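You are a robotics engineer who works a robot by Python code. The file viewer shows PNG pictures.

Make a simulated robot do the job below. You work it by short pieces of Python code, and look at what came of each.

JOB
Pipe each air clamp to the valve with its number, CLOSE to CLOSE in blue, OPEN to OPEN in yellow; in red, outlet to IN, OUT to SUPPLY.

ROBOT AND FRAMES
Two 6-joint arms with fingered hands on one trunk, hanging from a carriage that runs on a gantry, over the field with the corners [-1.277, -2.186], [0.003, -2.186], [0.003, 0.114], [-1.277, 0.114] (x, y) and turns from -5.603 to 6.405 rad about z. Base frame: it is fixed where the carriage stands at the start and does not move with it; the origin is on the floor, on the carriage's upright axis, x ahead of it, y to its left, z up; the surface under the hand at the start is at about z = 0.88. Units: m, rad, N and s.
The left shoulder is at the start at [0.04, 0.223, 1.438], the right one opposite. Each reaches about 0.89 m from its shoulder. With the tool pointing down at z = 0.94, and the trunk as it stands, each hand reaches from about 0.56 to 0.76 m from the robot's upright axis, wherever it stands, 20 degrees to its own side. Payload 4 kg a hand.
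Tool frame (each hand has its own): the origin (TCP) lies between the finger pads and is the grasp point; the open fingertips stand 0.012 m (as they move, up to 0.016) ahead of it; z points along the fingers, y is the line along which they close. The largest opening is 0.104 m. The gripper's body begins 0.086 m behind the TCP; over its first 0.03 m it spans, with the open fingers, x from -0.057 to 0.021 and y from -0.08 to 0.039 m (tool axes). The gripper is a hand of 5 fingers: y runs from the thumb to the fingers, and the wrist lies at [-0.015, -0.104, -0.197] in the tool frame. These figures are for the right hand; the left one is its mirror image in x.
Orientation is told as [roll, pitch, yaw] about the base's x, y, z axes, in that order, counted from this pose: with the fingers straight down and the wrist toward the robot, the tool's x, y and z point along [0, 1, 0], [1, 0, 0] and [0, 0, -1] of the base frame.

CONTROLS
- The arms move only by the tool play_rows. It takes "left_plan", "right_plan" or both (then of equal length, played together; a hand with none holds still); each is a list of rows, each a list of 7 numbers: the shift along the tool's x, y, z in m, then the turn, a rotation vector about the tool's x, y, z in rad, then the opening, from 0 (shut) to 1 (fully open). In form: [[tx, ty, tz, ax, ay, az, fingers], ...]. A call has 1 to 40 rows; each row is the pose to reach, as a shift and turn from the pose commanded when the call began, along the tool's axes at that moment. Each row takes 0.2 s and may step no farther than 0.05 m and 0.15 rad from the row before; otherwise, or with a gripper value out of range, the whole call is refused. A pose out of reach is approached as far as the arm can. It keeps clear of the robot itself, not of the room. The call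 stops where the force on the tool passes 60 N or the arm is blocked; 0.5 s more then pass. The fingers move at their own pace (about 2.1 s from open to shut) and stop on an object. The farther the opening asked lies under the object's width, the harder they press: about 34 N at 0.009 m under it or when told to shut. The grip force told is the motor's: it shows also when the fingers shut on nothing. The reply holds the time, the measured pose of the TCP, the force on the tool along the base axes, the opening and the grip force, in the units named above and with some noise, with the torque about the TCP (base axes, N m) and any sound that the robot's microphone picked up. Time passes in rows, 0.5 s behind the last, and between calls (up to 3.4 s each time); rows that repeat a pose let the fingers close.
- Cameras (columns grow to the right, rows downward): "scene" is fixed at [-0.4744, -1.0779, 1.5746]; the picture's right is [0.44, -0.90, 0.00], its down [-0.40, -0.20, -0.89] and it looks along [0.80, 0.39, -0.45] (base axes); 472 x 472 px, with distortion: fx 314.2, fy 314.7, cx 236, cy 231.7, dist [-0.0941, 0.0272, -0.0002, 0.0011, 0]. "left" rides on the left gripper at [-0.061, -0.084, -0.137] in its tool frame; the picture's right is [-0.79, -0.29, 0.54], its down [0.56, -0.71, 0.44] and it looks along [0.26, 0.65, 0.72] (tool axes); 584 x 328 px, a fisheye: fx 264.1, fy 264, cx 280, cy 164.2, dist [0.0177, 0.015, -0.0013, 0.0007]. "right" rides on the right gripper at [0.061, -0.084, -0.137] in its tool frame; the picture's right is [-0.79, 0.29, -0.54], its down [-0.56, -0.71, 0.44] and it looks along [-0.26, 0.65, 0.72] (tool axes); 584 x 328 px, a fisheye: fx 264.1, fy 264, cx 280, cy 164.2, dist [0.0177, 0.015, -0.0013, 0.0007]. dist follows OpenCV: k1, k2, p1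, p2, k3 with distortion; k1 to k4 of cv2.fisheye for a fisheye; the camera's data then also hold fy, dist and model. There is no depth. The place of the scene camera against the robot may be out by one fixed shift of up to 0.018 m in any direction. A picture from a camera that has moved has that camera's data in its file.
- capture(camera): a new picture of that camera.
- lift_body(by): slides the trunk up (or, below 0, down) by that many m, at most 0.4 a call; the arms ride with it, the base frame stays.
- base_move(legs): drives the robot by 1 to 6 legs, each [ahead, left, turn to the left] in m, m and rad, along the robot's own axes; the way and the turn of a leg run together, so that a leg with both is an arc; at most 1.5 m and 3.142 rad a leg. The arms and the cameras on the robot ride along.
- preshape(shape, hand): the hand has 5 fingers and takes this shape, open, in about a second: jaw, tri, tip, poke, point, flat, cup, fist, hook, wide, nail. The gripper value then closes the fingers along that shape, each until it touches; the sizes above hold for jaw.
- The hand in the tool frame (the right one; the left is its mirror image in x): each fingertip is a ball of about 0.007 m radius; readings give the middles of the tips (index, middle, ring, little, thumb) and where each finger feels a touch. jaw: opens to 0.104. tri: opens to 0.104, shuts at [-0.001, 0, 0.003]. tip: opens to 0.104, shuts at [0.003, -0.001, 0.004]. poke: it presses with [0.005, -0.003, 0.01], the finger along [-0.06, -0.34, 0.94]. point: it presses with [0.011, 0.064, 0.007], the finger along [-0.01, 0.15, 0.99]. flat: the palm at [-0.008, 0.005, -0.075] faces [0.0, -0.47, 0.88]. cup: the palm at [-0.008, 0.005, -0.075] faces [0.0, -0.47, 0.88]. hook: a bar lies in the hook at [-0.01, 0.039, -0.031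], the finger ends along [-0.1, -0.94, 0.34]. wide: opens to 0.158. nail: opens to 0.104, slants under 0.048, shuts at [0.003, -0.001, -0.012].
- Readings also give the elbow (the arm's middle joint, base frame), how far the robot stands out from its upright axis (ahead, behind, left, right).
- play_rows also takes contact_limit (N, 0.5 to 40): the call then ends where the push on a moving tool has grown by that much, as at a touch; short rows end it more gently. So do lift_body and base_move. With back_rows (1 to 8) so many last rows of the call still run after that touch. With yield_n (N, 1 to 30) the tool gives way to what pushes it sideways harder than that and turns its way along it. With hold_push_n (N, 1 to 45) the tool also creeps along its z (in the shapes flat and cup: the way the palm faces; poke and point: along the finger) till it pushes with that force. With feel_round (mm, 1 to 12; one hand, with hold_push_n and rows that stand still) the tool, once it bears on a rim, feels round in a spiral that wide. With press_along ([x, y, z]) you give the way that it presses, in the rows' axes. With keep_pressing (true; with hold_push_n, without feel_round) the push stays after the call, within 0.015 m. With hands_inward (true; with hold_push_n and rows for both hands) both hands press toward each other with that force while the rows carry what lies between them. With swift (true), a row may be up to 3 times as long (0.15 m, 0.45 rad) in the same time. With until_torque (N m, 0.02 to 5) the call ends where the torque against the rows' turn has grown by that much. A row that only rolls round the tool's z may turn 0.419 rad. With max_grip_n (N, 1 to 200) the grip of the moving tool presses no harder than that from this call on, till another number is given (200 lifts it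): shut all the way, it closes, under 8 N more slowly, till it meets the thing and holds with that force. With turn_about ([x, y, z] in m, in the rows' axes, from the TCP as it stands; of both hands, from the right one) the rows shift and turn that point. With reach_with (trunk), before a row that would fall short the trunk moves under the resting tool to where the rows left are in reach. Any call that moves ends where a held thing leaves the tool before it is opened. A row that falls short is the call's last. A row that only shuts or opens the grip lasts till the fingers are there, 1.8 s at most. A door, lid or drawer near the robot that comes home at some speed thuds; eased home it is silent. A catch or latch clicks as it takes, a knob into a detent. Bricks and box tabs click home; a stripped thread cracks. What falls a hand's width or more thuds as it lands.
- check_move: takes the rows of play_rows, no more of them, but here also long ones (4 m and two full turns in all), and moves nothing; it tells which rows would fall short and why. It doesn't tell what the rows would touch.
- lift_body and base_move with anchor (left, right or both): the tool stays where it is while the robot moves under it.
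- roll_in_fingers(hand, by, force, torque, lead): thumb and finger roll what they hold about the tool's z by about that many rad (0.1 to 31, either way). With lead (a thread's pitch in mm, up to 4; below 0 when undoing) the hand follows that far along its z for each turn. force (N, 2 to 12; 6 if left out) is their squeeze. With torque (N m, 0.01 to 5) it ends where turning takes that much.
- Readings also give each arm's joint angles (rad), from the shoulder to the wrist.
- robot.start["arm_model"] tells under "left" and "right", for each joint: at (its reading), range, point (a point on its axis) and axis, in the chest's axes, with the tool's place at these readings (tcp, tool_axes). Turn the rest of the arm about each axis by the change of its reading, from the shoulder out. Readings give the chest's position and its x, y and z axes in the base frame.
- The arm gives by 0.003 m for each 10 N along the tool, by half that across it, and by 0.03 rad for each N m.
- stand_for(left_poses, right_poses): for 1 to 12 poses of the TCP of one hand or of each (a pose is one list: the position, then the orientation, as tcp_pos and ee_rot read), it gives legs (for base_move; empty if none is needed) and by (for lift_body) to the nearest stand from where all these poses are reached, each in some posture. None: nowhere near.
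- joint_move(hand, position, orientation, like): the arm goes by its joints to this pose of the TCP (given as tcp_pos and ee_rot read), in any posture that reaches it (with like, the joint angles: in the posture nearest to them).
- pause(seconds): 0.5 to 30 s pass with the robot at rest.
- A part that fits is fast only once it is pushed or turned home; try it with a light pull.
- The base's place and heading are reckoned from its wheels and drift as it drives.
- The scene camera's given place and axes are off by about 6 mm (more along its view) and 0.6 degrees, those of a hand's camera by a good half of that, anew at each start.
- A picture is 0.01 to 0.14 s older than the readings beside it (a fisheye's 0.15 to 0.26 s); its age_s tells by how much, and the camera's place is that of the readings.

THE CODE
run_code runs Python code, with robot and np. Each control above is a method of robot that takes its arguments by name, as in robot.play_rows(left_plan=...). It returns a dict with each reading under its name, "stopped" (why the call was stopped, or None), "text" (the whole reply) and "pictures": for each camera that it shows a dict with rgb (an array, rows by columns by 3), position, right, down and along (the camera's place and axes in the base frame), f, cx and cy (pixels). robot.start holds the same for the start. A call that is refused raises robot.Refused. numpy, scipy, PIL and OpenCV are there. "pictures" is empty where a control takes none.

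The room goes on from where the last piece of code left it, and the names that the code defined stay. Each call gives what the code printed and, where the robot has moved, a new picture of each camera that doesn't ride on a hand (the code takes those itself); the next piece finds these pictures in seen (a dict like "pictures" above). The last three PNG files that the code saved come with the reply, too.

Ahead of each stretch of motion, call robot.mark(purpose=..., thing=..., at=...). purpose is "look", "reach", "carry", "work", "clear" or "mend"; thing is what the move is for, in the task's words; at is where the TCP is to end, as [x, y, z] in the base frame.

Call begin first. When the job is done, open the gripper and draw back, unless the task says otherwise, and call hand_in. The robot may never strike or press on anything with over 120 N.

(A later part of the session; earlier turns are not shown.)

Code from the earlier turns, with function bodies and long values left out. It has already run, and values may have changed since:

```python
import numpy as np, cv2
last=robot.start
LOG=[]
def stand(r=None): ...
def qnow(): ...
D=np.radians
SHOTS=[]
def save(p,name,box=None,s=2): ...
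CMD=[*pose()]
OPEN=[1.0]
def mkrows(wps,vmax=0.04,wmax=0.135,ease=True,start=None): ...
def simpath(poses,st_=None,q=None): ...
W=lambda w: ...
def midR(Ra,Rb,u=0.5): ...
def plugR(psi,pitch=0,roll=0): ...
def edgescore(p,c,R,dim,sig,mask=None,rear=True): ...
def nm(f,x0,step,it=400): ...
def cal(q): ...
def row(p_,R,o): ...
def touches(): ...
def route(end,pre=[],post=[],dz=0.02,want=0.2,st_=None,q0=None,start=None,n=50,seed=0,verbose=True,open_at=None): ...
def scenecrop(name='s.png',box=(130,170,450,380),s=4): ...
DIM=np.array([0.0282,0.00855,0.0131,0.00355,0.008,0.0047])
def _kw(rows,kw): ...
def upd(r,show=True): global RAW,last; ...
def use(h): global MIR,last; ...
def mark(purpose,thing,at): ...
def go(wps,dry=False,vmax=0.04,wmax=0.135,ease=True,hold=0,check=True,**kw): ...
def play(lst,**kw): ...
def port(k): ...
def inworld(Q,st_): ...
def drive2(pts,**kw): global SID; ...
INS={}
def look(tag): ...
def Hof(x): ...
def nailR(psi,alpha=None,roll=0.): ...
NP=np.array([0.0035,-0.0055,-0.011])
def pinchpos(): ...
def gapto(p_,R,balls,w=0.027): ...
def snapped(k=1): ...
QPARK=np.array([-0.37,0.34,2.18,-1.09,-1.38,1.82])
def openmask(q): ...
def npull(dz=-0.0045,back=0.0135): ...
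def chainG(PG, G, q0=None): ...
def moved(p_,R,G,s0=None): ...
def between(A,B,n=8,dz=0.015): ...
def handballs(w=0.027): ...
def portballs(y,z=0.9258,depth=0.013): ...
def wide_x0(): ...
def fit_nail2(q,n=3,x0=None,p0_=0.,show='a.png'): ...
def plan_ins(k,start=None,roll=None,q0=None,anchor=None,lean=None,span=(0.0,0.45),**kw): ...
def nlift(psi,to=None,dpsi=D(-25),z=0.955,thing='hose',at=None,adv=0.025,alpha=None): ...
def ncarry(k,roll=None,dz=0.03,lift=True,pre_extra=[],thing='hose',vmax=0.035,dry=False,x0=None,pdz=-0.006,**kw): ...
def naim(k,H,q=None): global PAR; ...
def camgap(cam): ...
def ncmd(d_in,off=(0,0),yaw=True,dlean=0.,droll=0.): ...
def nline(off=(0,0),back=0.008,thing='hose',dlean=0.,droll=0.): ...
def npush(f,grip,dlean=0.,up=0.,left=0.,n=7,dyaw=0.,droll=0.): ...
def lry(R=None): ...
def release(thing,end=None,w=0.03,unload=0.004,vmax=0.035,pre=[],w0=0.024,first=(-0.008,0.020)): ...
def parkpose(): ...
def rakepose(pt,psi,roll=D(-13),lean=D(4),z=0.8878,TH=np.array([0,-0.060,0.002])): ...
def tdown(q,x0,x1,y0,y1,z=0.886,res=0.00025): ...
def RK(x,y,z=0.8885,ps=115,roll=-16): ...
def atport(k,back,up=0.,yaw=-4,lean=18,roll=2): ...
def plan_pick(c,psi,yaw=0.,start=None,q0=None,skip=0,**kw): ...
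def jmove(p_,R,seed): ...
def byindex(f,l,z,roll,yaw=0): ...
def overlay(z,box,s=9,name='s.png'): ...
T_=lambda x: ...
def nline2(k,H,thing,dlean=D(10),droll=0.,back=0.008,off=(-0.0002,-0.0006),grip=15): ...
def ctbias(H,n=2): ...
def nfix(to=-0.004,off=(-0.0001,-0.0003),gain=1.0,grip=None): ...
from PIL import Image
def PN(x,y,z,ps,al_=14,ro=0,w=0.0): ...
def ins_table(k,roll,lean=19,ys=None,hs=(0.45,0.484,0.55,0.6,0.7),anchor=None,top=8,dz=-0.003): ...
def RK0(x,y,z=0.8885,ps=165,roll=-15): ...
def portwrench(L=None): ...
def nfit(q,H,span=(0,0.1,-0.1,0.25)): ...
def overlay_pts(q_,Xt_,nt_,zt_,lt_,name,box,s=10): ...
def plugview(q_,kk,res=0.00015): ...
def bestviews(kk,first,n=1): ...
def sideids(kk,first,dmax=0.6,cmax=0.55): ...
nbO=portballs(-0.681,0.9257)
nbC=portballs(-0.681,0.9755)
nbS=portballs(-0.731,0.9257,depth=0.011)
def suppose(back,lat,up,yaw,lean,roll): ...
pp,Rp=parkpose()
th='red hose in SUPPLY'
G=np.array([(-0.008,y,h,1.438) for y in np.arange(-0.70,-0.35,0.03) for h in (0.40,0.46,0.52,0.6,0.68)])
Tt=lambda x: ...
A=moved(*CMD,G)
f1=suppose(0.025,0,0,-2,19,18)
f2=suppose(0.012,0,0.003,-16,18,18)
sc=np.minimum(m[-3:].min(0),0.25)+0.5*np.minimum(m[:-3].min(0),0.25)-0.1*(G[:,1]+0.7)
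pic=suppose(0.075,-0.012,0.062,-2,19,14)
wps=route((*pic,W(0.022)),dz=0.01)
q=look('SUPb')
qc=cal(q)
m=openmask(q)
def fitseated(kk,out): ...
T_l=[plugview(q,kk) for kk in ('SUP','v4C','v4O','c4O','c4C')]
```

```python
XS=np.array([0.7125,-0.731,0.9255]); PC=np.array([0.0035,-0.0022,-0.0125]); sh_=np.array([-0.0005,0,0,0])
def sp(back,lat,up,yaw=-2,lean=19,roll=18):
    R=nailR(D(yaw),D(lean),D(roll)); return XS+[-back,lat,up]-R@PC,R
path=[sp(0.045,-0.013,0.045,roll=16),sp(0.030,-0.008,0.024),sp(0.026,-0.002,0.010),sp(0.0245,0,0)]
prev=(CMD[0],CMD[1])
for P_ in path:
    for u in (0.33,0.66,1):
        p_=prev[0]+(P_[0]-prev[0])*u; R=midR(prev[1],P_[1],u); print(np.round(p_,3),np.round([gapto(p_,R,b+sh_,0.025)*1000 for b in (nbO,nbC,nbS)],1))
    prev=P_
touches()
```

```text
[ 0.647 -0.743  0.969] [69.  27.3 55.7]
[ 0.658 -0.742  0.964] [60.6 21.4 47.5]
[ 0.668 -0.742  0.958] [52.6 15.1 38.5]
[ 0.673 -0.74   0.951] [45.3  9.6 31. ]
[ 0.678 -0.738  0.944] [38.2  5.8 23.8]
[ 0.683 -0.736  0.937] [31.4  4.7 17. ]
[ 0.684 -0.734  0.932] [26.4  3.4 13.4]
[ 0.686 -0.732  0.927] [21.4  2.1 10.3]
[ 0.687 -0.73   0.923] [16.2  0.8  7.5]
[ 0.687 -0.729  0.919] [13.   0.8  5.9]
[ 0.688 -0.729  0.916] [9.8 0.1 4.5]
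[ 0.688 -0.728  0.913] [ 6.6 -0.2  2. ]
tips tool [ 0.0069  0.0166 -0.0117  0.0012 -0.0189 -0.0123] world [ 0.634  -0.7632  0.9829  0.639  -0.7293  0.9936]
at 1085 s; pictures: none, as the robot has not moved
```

```python
import inspect
print(PC,NP)
for roll in (18,20,22,24,26):
  for w in (0.023,0.025):
    pth=[sp(0.045,-0.013,0.045,roll=16),sp(0.030,-0.008,0.024,roll=roll),sp(0.026,-0.002,0.010,roll=roll),sp(0.0245,0,0,roll=roll)]
    out=[]
    for nb in (nbO,nbC,nbS):
        b=nb.copy(); b[:,:3]+=sh_[:3] if np.ndim(sh_)==1 else 0
        out.append([round(gapto(p,R,b,w)*1000,1) for p,R in pth])
    print(roll,w,out)
print(sh_, nbS[:3], nbC[:3])
q=look('hover'); save(q,'a.png')
import PIL.Image as I
I.fromarray(cv2.resize(plugview(q,'SUP'),None,fx=2,fy=2)).save('b.png')
```

```text
[ 0.0035 -0.0022 -0.0125] [ 0.0035 -0.0055 -0.011 ]
18 0.023 [[np.float64(52.7), np.float64(31.4), np.float64(16.3), np.float64(6.7)], [np.float64(15.7), np.float64(5.4), np.float64(1.4), np.float64(0.2)], [np.float64(38.2), np.float64(16.4), np.float64(6.6), np.float64(2.0)]]
18 0.025 [[np.float64(52.6), np.float64(31.4), np.float64(16.2), np.float64(6.6)], [np.float64(15.1), np.float64(4.7), np.float64(0.8), np.float64(-0.2)], [np.float64(38.5), np.float64(17.0), np.float64(7.5), np.float64(2.0)]]
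20 0.023 [[np.float64(52.7), np.float64(32.8), np.float64(17.7), np.float64(8.2)], [np.float64(15.7), np.float64(5.9), np.float64(2.4), np.float64(1.5)], [np.float64(38.2), np.float64(16.9), np.float64(6.3), np.float64(2.0)]]
20 0.025 [[np.float64(52.6), np.float64(32.7), np.float64(17.7), np.float64(8.1)], [np.float64(15.1), np.float64(5.1), np.float64(1.8), np.float64(1.2)], [np.float64(38.5), np.float64(17.5), np.float64(7.2), np.float64(2.0)]]
22 0.023 [[np.float64(52.7), np.float64(34.0), np.float64(19.1), np.float64(9.6)], [np.float64(15.7), np.float64(6.4), np.float64(3.5), np.float64(3.0)], [np.float64(38.2), np.float64(16.4), np.float64(6.0), np.float64(2.0)]]
22 0.025 [[np.float64(52.6), np.float64(34.0), np.float64(19.0), np.float64(9.5)], [np.float64(15.1), np.float64(5.6), np.float64(2.9), np.float64(2.6)], [np.float64(38.5), np.float64(16.9), np.float64(6.8), np.float64(2.0)]]
24 0.023 [[np.float64(52.7), np.float64(35.3), np.float64(20.4), np.float64(11.0)], [np.float64(15.7), np.float64(7.1), np.float64(4.3), np.float64(4.6)], [np.float64(38.2), np.float64(15.8), np.float64(5.6), np.float64(2.0)]]
24 0.025 [[np.float64(52.6), np.float64(35.2), np.float64(20.3), np.float64(11.0)], [np.float64(15.1), np.float64(6.3), np.float64(3.6), np.float64(4.2)], [np.float64(38.5), np.float64(16.3), np.float64(6.5), np.float64(2.0)]]
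26 0.023 [[np.float64(52.7), np.float64(36.4), np.float64(21.6), np.float64(12.5)], [np.float64(15.7), np.float64(7.8), np.float64(5.1), np.float64(6.1)], [np.float64(38.2), np.float64(15.2), np.float64(5.3), np.float64(2.0)]]
26 0.025 [[np.float64(52.6), np.float64(36.3), np.float64(21.6), np.float64(12.5)], [np.float64(15.1), np.float64(7.0), np.float64(4.5), np.float64(5.6)], [np.float64(38.5), np.float64(15.7), np.float64(6.1), np.float64(2.0)]]
[-0.0005  0.      0.      0.    ] [[ 0.7069 -0.731   0.9257  0.0082]
 [ 0.7029 -0.731   0.9257  0.0082]
 [ 0.6989 -0.731   0.9257  0.0082]] [[ 0.7089 -0.681   0.9755  0.0082]
 [ 0.7049 -0.681   0.9755  0.0082]
 [ 0.7009 -0.681   0.9755  0.0082]]
at 1085 s; pictures: a.png, b.png
```

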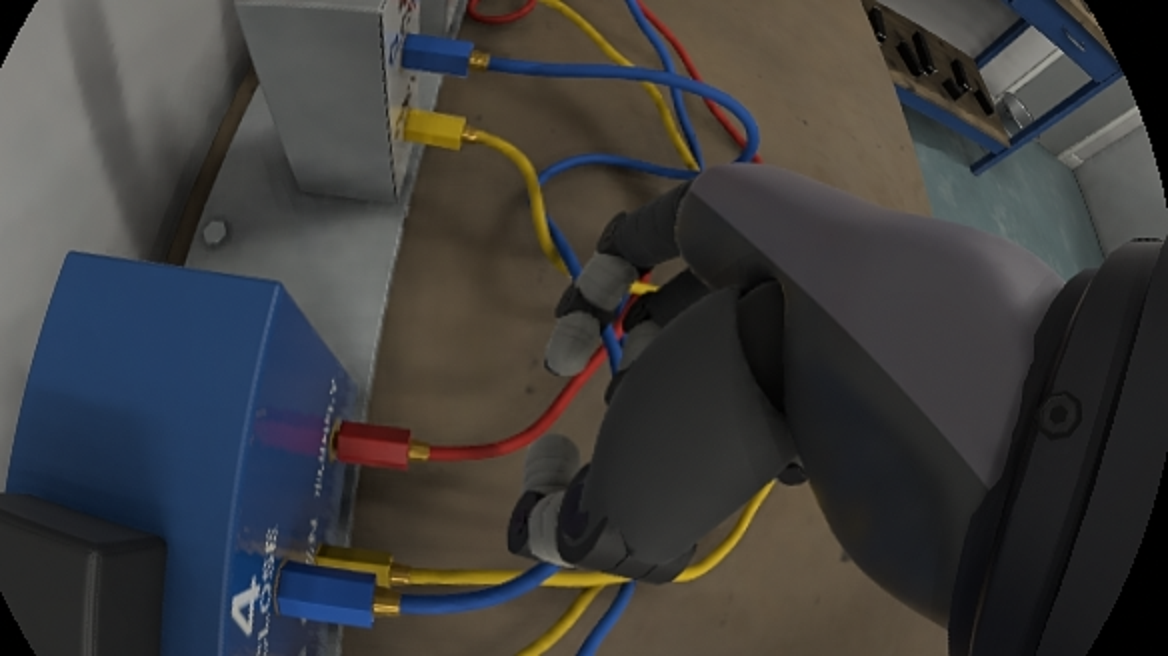

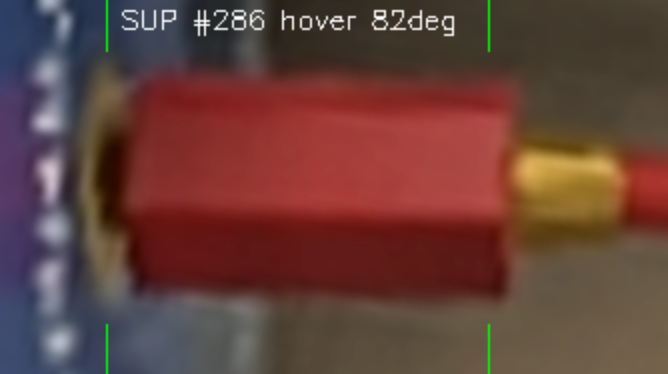

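```python
pth=[sp(0.045,-0.013,0.045,roll=19),sp(0.030,-0.008,0.024,roll=23),sp(0.026,-0.002,0.010,roll=23),sp(0.0235,0,0,roll=23)]
mark('mend',th,pth[-1][0])
r=go([(p,R,W(0.0235)) for p,R in pth],vmax=0.016,contact_limit=6)
print(r['stopped'],last['right_tcp_pos'],pth[-1][0],last['right_ft_force'],last.get('right_touch'))
q=look('atSUP'); save(q,'a.png')
I.fromarray(cv2.resize(plugview(q,'SUP'),None,fx=2,fy=2)).save('b.png')
```

```text
rows 8 max err 0.0000 min margin 0.27 max dq 0.07 end q [ 0.41  0.44  1.05  0.17 -1.45  2.25]
R t 1089.4 stop None | tcp [ 0.6887 -0.7251  0.9142] rpy [0.198, 0.479, -1.901] F [-0.3, 0.1, -0.6] T [0.03, 0.02, -0.01] w 0.0227 g 0.1
None [0.6887, -0.7251, 0.9142] [ 0.6895 -0.7269  0.913 ] [-0.3, 0.1, -0.6] None
at 1089 s; pictures: scene, a.png, b.png
```

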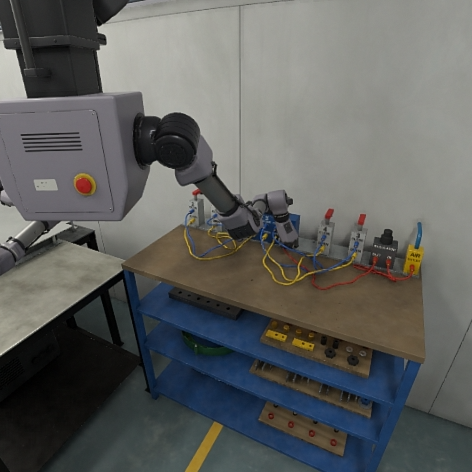

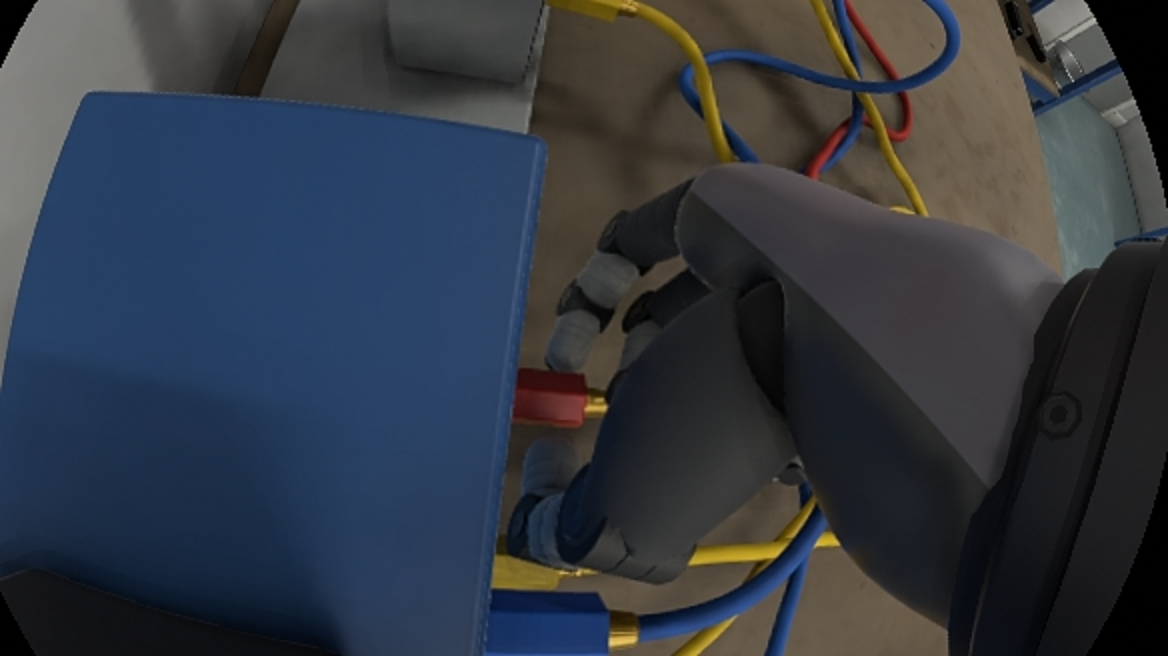

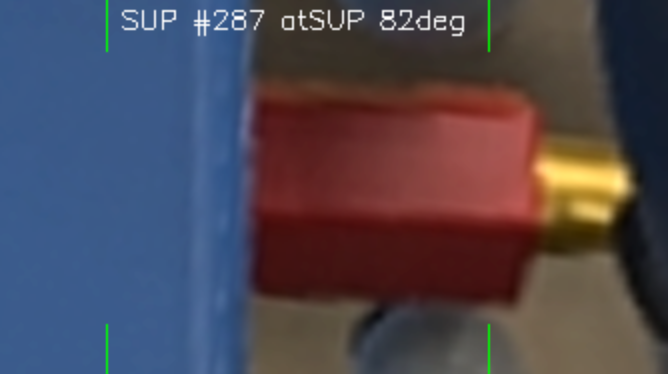

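```python
print(np.round(CMD[0],4), q['L']['right_tcp_pos'], q.get('tcp'))
a,R=CMD[0].copy(),CMD[1].copy()
mark('mend',th,a)
play([(a+[0,-0.0005,0],R,0.0)]*5,max_grip_n=16)
print(last['right_touch'],last['right_fingertips'])
INS.update(k='SUP',X=XS.copy(),n=np.array([1.,0,0]),l=np.array([0,1.,0]),z=np.array([0,0,1.]),st=stand())
pinchpos()
q=look('gripSUP'); save(q,'a.png')
I.fromarray(cv2.resize(plugview(q,'SUP'),None,fx=2,fy=2)).save('b.png')
```

```text
[ 0.6895 -0.7269  0.913 ] [0.6887, -0.7251, 0.9142] (array([ 0.6887, -0.7251,  0.9142]), array([[ 0.8981, -0.2877,  0.3326],
       [-0.4037, -0.8395,  0.3637],
       [ 0.1746, -0.4609, -0.8701]]))
R t 1091.5 stop None | tcp [ 0.6894 -0.7264  0.9121] rpy [0.198, 0.479, -1.903] F [0.3, -1.5, -0.6] T [0.05, 0.05, 0.02] w 0.0097 g 15.6
    right_mean force : [0.29, -1.47, -0.07]
[[0.0065, 0.0054, -0.0136], None, None, None, [0.0005, -0.0073, -0.012]] [[0.0063, 0.0098, -0.0118], [-0.01, -0.0027, -0.0595], [-0.0267, -0.0047, -0.0657], [-0.0424, -0.0082, -0.0703], [0.0003, -0.0136, -0.0143]]
   pinch - port: by TCP [-23.9   0.1  -0.6] by joints [-26.6   0.    0.3] tips x [6.3 0.3]
at 1092 s; pictures: scene, a.png, b.png
```

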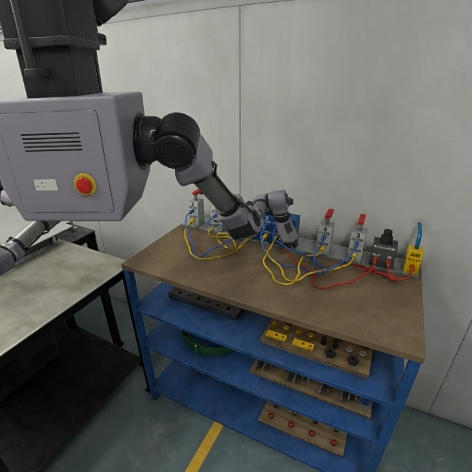

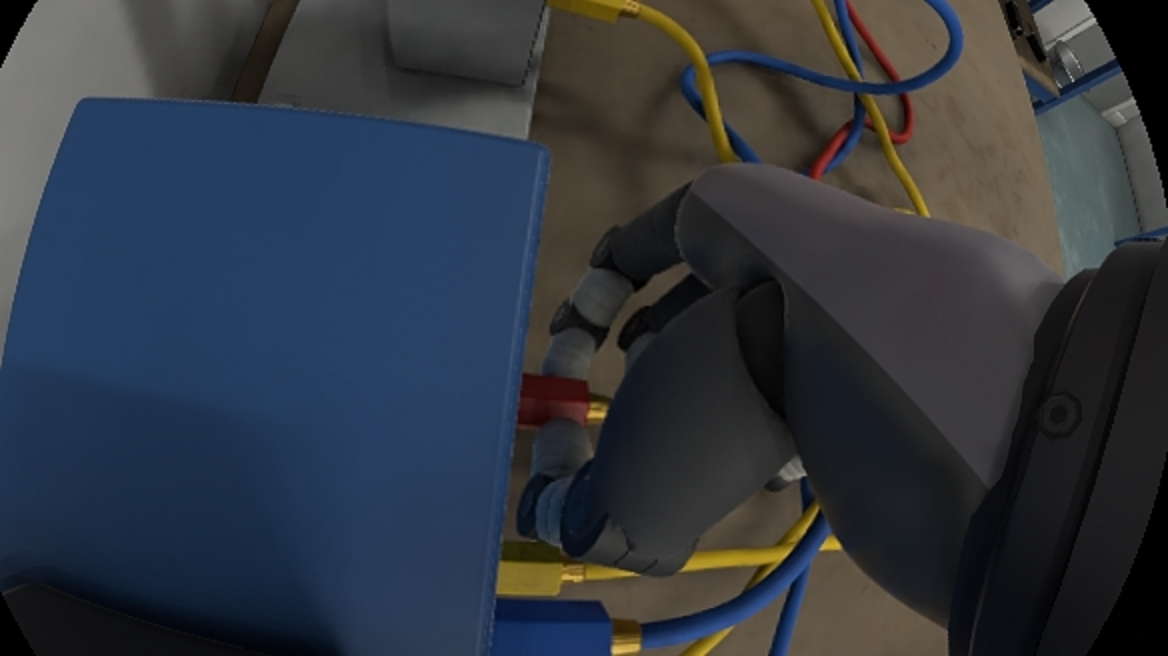

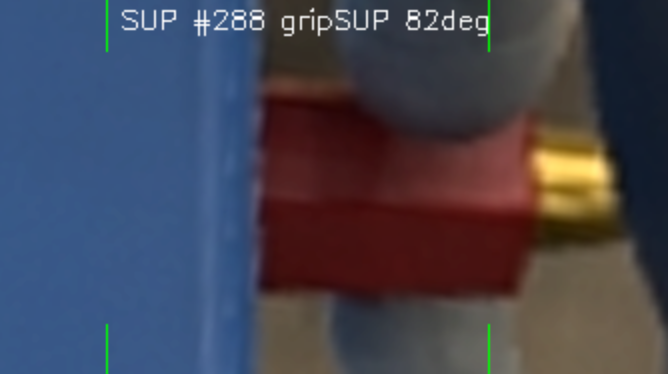

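```python
q0=q
mark('mend',th,CMD[0]+[0.002,0,0])
npush(24,28,dyaw=D(-6),up=0.0012,left=0.0015,n=10)
portwrench(); print(snapped(), LOG[-1].get('heard'), last['right_touch'])
q=look('pushSUP'); save(q,'a.png')
I.fromarray(cv2.resize(np.vstack([plugview(q0,'SUP'),plugview(q,'SUP')]),None,fx=2,fy=2)).save('b.png')
```

```text
R t 1093.7 stop None | tcp [ 0.7013 -0.7275  0.9106] rpy [0.196, 0.473, -2.016] F [-21.6, -1.2, 1.7] T [0.01, -0.21, -0.17] w 0.0081 g 28.3
    right_mean force : [-17.69, -1.66, 0.97]
   pinch - port: by TCP [-16.   -1.   -2.5] by joints [-16.   -0.6  -1.4] tips x [ 7.7 -7. ]
   F [-17.69  -1.66   0.97] T at port [-0.     0.045 -0.049]
False None [[0.0052, 0.0062, -0.0127], None, None, None, [-0.0049, -0.0051, -0.0149]]
at 1094 s; pictures: scene, a.png, b.png
```

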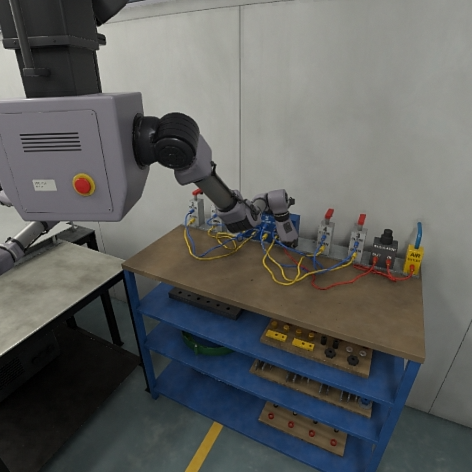

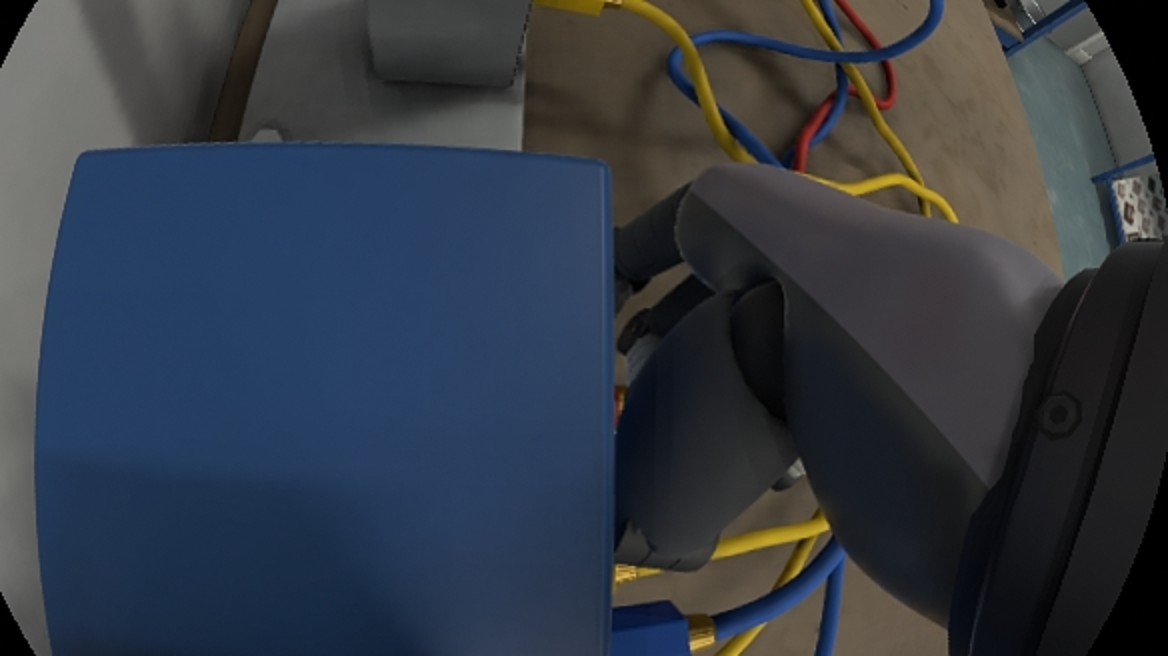

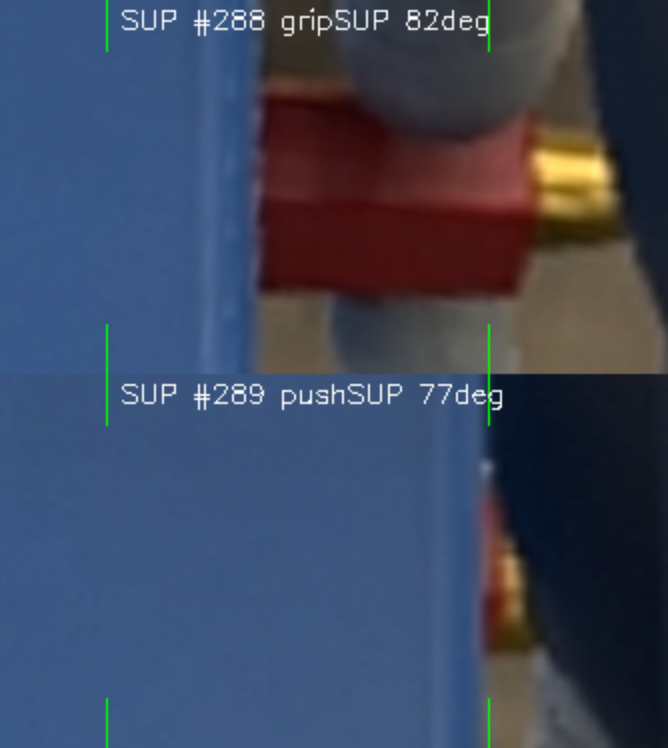

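```python
q1=q
mark('mend',th,CMD[0]+[-0.014,0,-0.004])
npull(dz=-0.0035,back=0.013)
portwrench(); print(LOG[-1].get('heard'), last['right_touch'])
q=look('pullSUP'); save(q,'a.png')
I.fromarray(cv2.resize(np.vstack([plugview(q0,'SUP'),plugview(q1,'SUP'),plugview(q,'SUP')]),None,fx=2,fy=2)).save('b.png')
```

```text
R t 1094.8 stop None | tcp [ 0.6979 -0.7257  0.9108] rpy [0.209, 0.479, -2.008] F [1.7, -2.9, 0.9] T [0.03, 0.06, -0.07] w 0.0066 g 27.9
    right_mean force : [1.13, -2.24, 0.98]
   pinch - port: by TCP [-19.    0.6  -3.1] by joints [-22.6  -0.1  -3.3] tips x [ 6.6 -5.1]
   F [ 1.13 -2.24  0.98] T at port [ 0.005  0.06  -0.034]
None [[0.0052, 0.0069, -0.0136], None, None, None, [-0.0039, -0.0053, -0.0137]]
at 1095 s; pictures: scene, a.png, b.png
```

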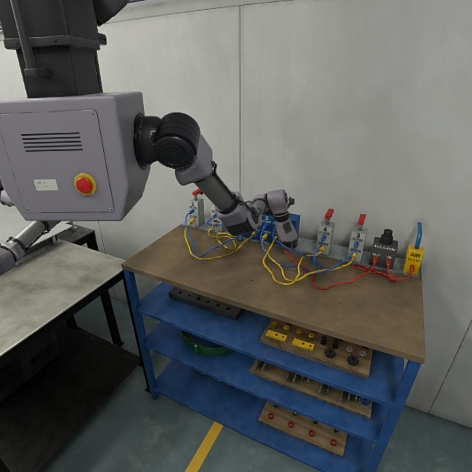

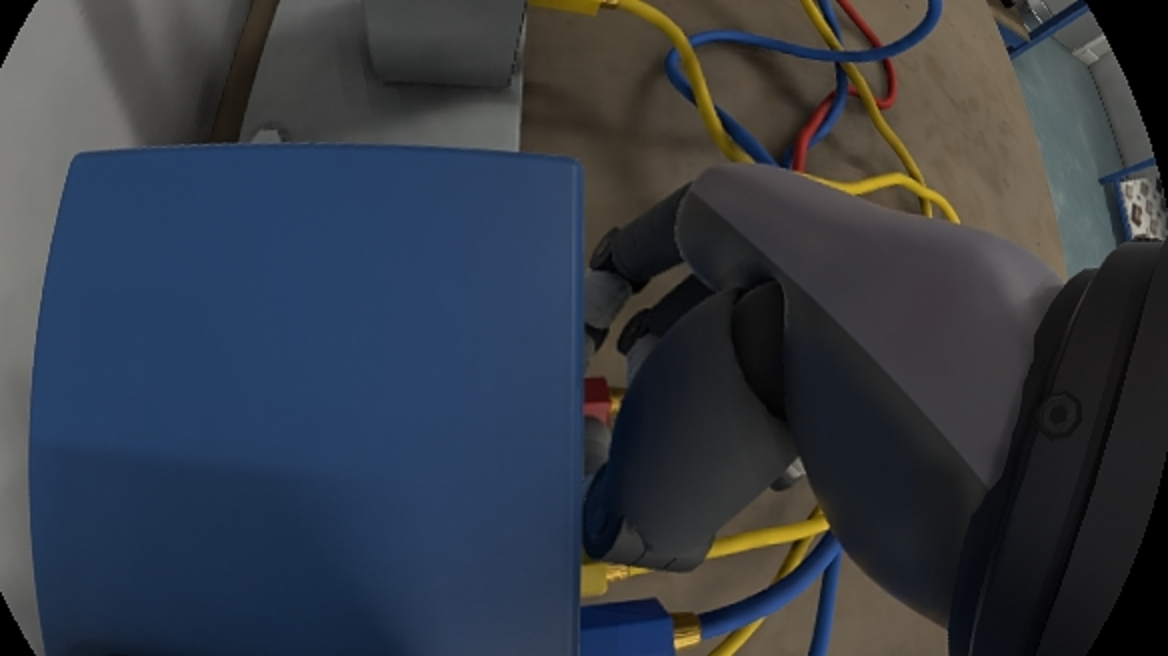

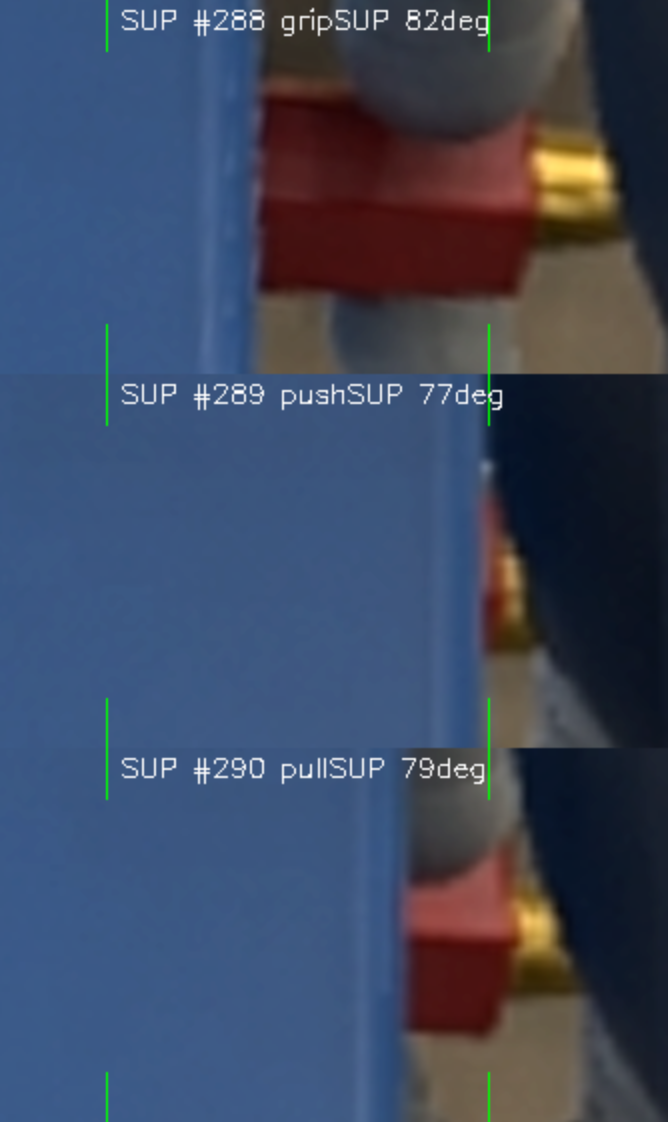

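```python
q2=q
a,R=CMD[0].copy(),CMD[1].copy()
play([(a+np.array([-0.0035,-0.0005,0])*u,R,0.0) for u in (0.6,1,1,1)])
pinchpos(); portwrench(); print(LOG[-1].get('heard'), last['right_touch'])
q=look('pull2SUP'); save(q,'a.png')
I.fromarray(cv2.resize(np.vstack([plugview(q0,'SUP'),plugview(q2,'SUP'),plugview(q,'SUP')]),None,fx=2,fy=2)).save('b.png')
```

```text
R t 1095.7 stop None | tcp [ 0.6968 -0.7268  0.9125] rpy [0.208, 0.48, -2.004] F [7.6, -1.8, -0.1] T [0.06, 0.14, 0.02] w 0.0061 g 28.2
    right_mean force : [7.38, -1.63, 0.32]
   pinch - port: by TCP [-19.6  -0.1  -1.2] by joints [-23.8  -0.4  -2.3] tips x [ 7.6 -5.6]
   F [ 7.38 -1.63  0.32] T at port [0.041 0.056 0.019]
None [[0.0049, 0.0056, -0.0122], None, None, None, [-0.0036, -0.0062, -0.0136]]
at 1096 s; pictures: scene, a.png, b.png
```

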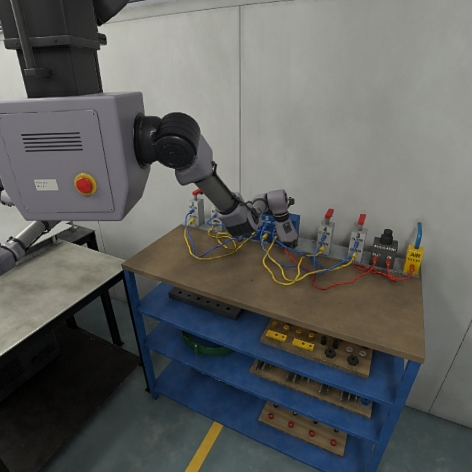

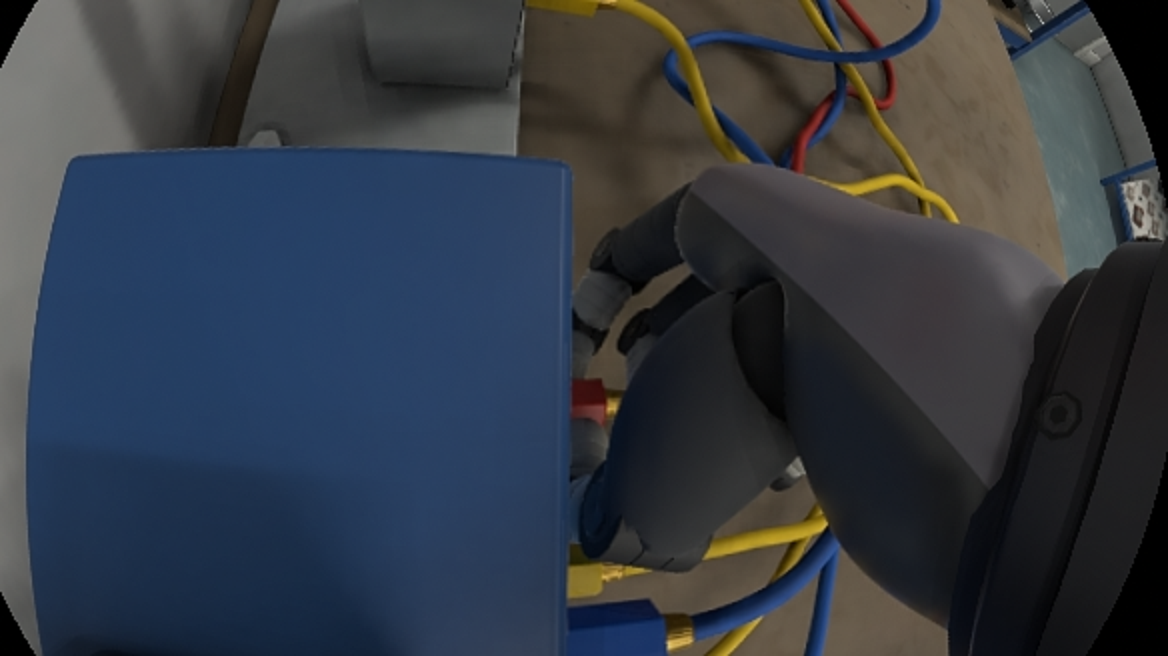

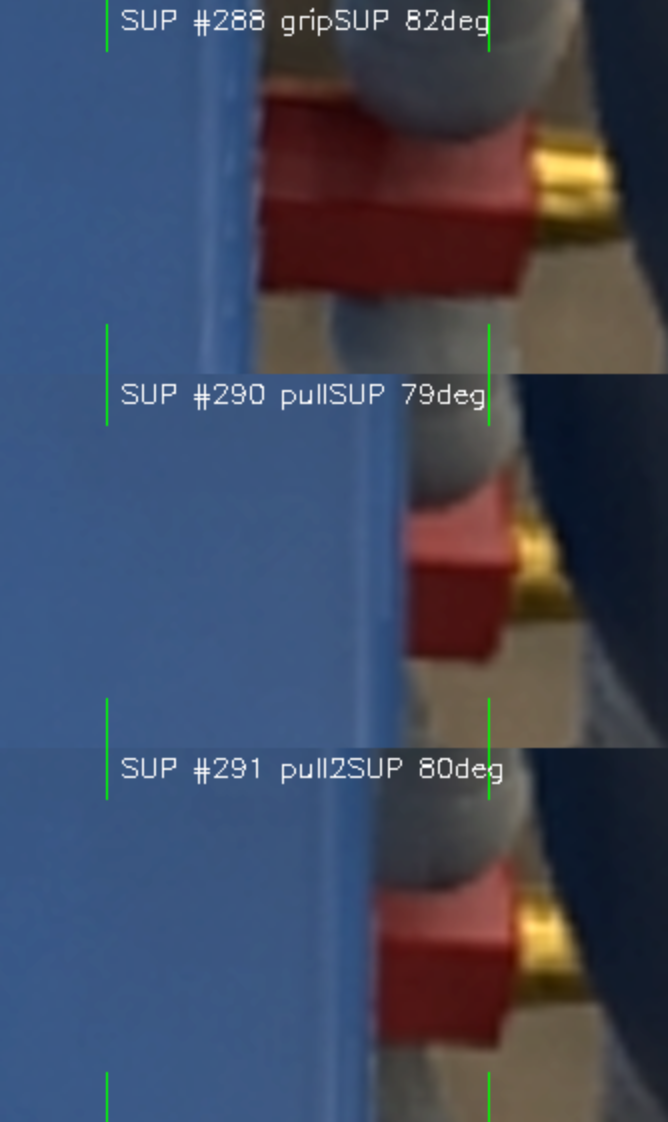

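```python
a,R=CMD[0].copy(),CMD[1].copy()
w=0.0235
pth=[sp(0.0245,-0.002,0.010,yaw=-6,roll=23),sp(0.030,-0.008,0.024,yaw=-4,roll=23),sp(0.048,-0.013,0.047,roll=19),sp(0.075,-0.013,0.062,roll=12)]
first=(a+[0.002,0,0],R)
for nb in (nbO,nbC,nbS):
    b=nb.copy(); b[:,:3]+=sh_[:3]
    print([round(float(gapto(p,R_,b,w))*1000,1) for p,R_ in [first]+pth])
mark('clear',th,pth[-1][0])
rows=[row(first[0],R,W(w))]*2
r1,poses=mkrows([(p,R_,W(w)) for p,R_ in pth],vmax=0.02); r1=[r[:6]+[W(w)] for r in r1]
o=simpath(poses); assert o[:,0].max()<0.003
r=upd(robot.play_rows(**_kw(rows+r1+[r1[-1]],{}))); CMD[:]=poses[-1]; OPEN[0]=W(w)
qa=look('afterSUP'); save(qa,'a.png')
I.fromarray(cv2.resize(np.vstack([plugview(qa,k_) for k_ in ('SUP','v4C','v4O','c4C','c4O')]),None,fx=1.5,fy=1.5)).save('b.png')
```

```text
[6.5, 20.0, 34.8, 57.0, 74.1]
[5.9, 3.8, 6.8, 19.3, 30.8]
[-2.3, 5.8, 16.3, 41.1, 62.5]
rows 8 max err 0.0000 min margin 0.25 max dq 0.11 end q [ 0.23  0.47  1.46  0.03 -1.75  2.32]
R t 1098.1 stop None | tcp [ 0.6478 -0.7426  0.9774] rpy [0.272, 0.3, -1.87] F [-1.1, -0.3, 0.4] T [0.0, -0.03, 0.02] w 0.0247 g 0.0
at 1098 s; pictures: scene, a.png, b.png
```

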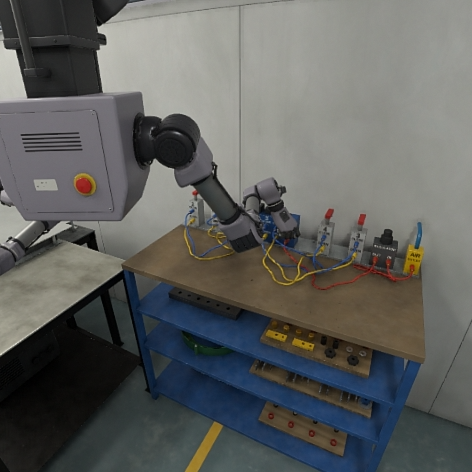

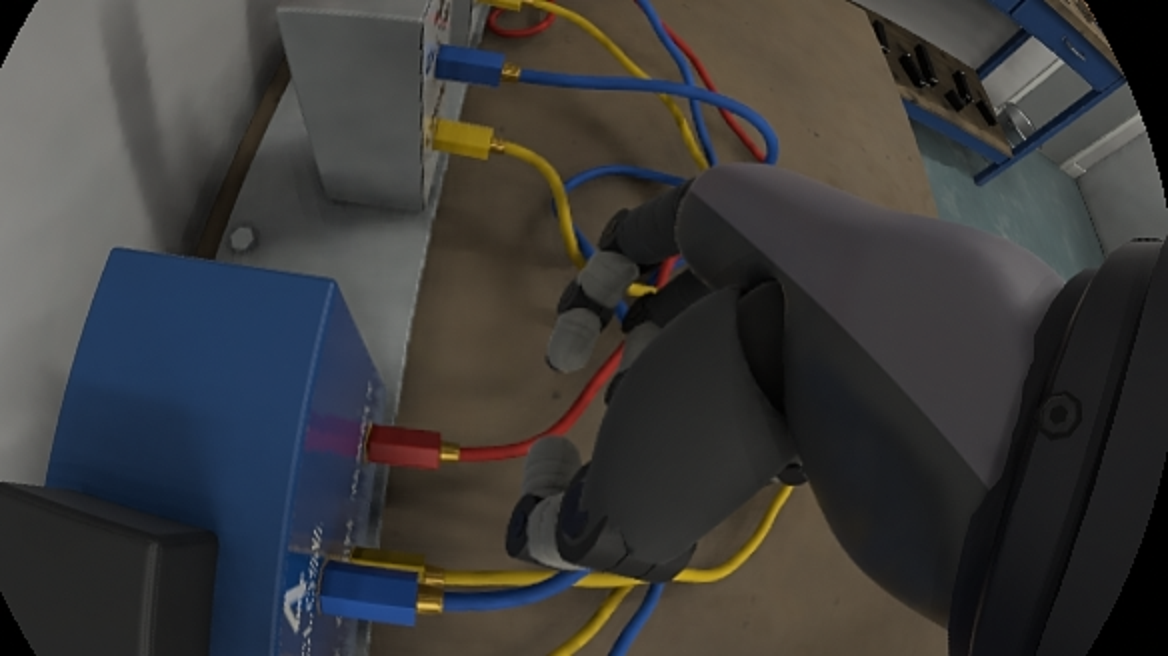

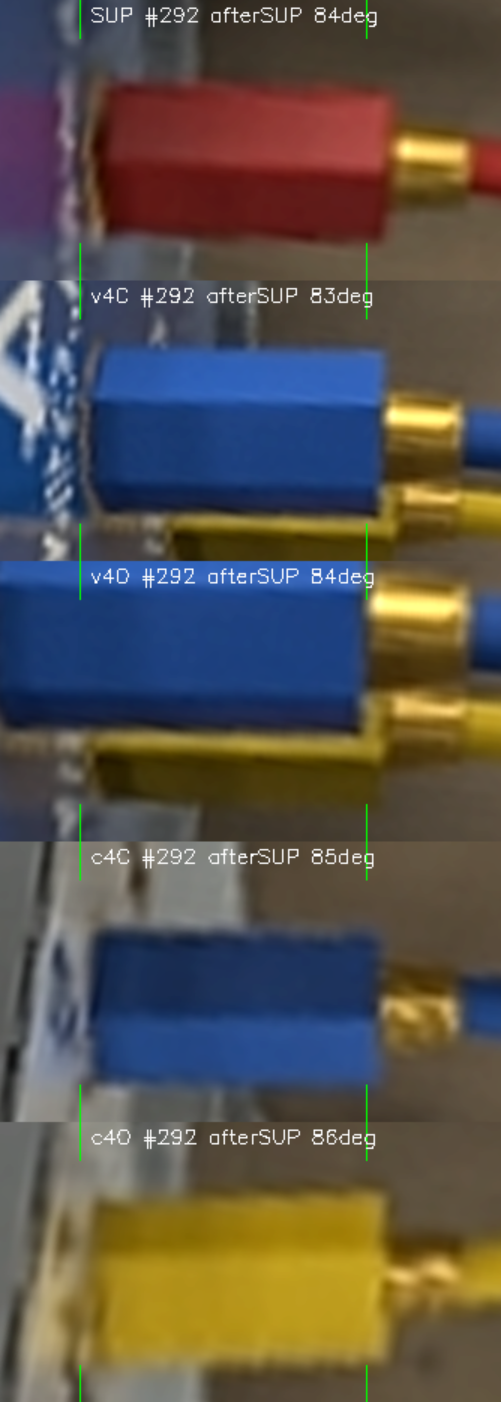

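```python
qb=[s for s in SHOTS if s.get('id')==286][0] if 'SHOTS' in globals() else None
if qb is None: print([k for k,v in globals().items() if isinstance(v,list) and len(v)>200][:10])
qa2=look('afterSUP2')
cols=[np.vstack([plugview(q_,k_) for k_ in ('SUP','v4C','c4C','c4O')]) for q_ in ([qb] if qb else [])+[qa2]]
I.fromarray(cv2.resize(np.hstack(cols),None,fx=1.7,fy=1.7,interpolation=cv2.INTER_CUBIC)).save('b.png')
```

```text
at 1098 s; pictures: b.png
```

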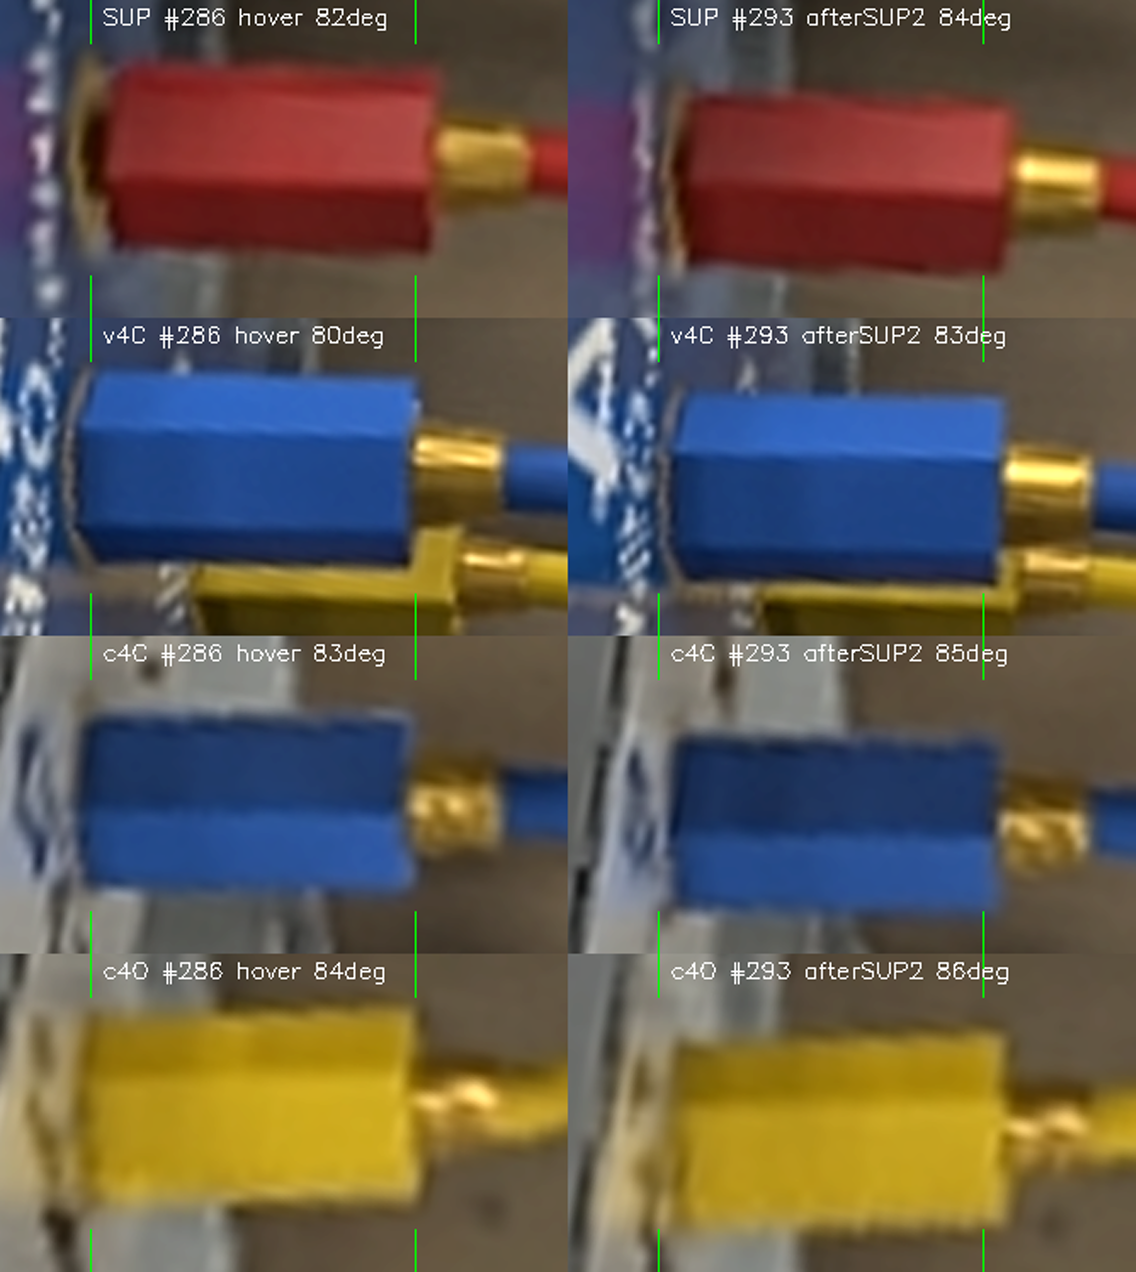

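```python
pp,Rp=parkpose(); print(pp, np.round(Rp,2), QPARK, stand())
print({k:v for k,v in last.items() if k.startswith('left') or 'chest' in k or 'base' in k})
o=go([(CMD[0]+[-0.05,0,0.06],CMD[1],W(0.03)),(pp,Rp,W(0.04))],dry=True)
```

```text
[ 0.524  -0.7316  1.1723] [[ 0.62  0.26  0.74]
 [ 0.63 -0.73 -0.28]
 [ 0.46  0.64 -0.62]] [-0.37  0.34  2.18 -1.09 -1.38  1.82] [-0.0049 -0.441   0.431   1.4382]
{'left_tcp_pos': [0.1214, 0.1488, 1.1736], 'left_ee_rot': [-0.642, -0.687, 2.081], 'left_ft_force': [0.6, -0.8, -0.5], 'left_torque': [-0.02, -0.03, 0.01], 'left_width': 0.0313, 'left_grip_force': 0.1, 'left_shape': 'nail', 'left_fingertips': [[-0.0082, 0.0222, -0.0123], [0.0104, -0.0037, -0.0479], [0.0261, -0.007, -0.0546], [0.0418, -0.0099, -0.0623], [0.0004, -0.0235, -0.0135]], 'left_joint angles': [-0.379, 0.34, 0.0, 2.192, -1.089, -1.381, 1.819], 'left_elbow': [-0.189, -0.1529, 1.1262], 'chest position': [-0.0019, -0.4394, 1.4382], 'chest axes': [[0.9094, 0.4159, 0.0], [-0.4159, 0.9094, 0.0], [0.0, 0.0, 1.0]]}
rows 14 max err 0.0701 min margin 0.00 max dq 0.25 end q [-0.37  0.34  2.18 -1.09 -1.38  1.82]
right hand would fall short: row 4, 5, 6, 7, 8, 9, 10 (row 4: joint 5 at its end (1 is at the shoulder); short by 0.031 m and 0.052 rad; another posture of the arm reaches the last pose; with reach_with the robot looks for a place from which the rows are in reach)
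right fingertips at the last pose, as now bent (base frame): [[0.533, -0.737, 1.197], [0.49, -0.723, 1.196], [0.474, -0.728, 1.192], [0.458, -0.734, 1.187], [0.518, -0.713, 1.17]]
at 1098 s; pictures: scene
```

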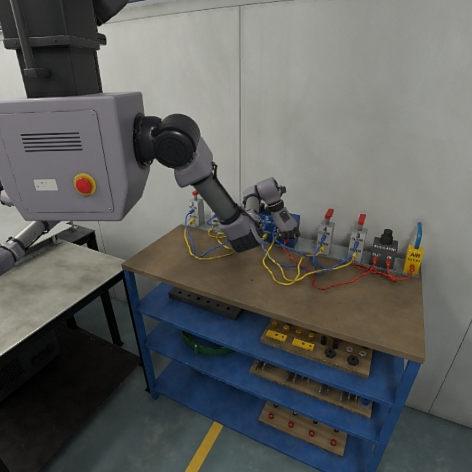

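```python
q_0=qnow(); q_1=np.array(QPARK); wps=[]
for u in (0.2,0.4,0.6,0.8,1.0):
    a_,b_,_=inworld(q_0+(q_1-q_0)*u,stand()); wps.append((a_[0],b_[0],W(0.0235+u*0.03))); 
    Hb=handballs(0.03); Pw=Hb[:,:3]@b_[0].T+a_[0]; camp=a_[0]+b_[0]@np.array([0.061,-0.084,-0.137])
    print(u,np.round(a_[0],3),'hand max x %.3f min z %.3f'%((Pw[:,0]+Hb[:,3]).max(),(Pw[:,2]-Hb[:,3]).min()),'cam',np.round(camp,3))
o=go(wps,dry=True)
```

```text
0.2 [ 0.633 -0.749  0.998] hand max x 0.639 min z 1.001 cam [ 0.64  -0.687  1.158]
0.4 [ 0.616 -0.751  1.03 ] hand max x 0.627 min z 1.033 cam [ 0.597 -0.661  1.175]
0.6 [ 0.592 -0.747  1.07 ] hand max x 0.606 min z 1.064 cam [ 0.548 -0.635  1.193]
0.8 [ 0.561 -0.74   1.118] hand max x 0.577 min z 1.101 cam [ 0.494 -0.613  1.212]
1.0 [ 0.524 -0.732  1.172] hand max x 0.538 min z 1.145 cam [ 0.439 -0.594  1.232]
rows 12 max err 0.0000 min margin 0.27 max dq 0.11 end q [-0.37  0.34  2.18 -1.09 -1.38  1.82]
every row is in reach
right fingertips at the last pose, as now bent (base frame): [[0.533, -0.737, 1.197], [0.49, -0.723, 1.196], [0.474, -0.728, 1.192], [0.458, -0.734, 1.187], [0.518, -0.713, 1.17]]
at 1098 s; pictures: scene
```

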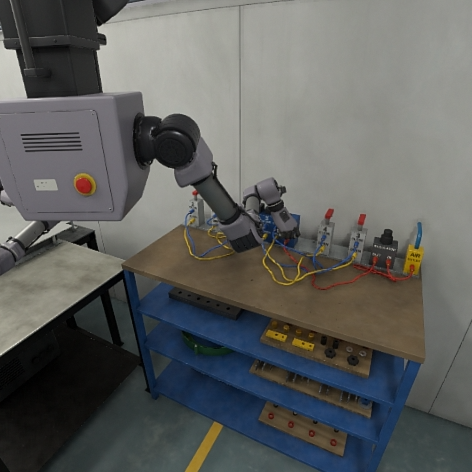

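```python
wps=[(p,R,W(0.0235+u*0.05)) for (p,R,_),u in zip(wps,(0.1,0.3,0.55,0.8,1.0))]
mark('clear',th,wps[-1][0])
r=go(wps)
q=look('final'); save(q,'a.png')
ims=[robot.capture(camera='scene')['pictures']['scene']['rgb'].astype(np.float32) for _ in range(8)]
m=np.mean(ims,0).clip(0,255).astype(np.uint8)
I.fromarray(cv2.resize(m[170:320,165:440],None,fx=5,fy=5,interpolation=cv2.INTER_CUBIC)).save('b.png')
```

```text
rows 12 max err 0.0000 min margin 0.27 max dq 0.11 end q [-0.37  0.34  2.18 -1.09 -1.38  1.82]
R t 1101.0 stop None | tcp [ 0.5324 -0.7314  1.1752] rpy [0.657, -0.695, -1.227] F [-0.9, 0.5, -0.9] T [0.03, 0.0, 0.04] w 0.0698 g 0.1
at 1101 s; pictures: scene, a.png, b.png
```

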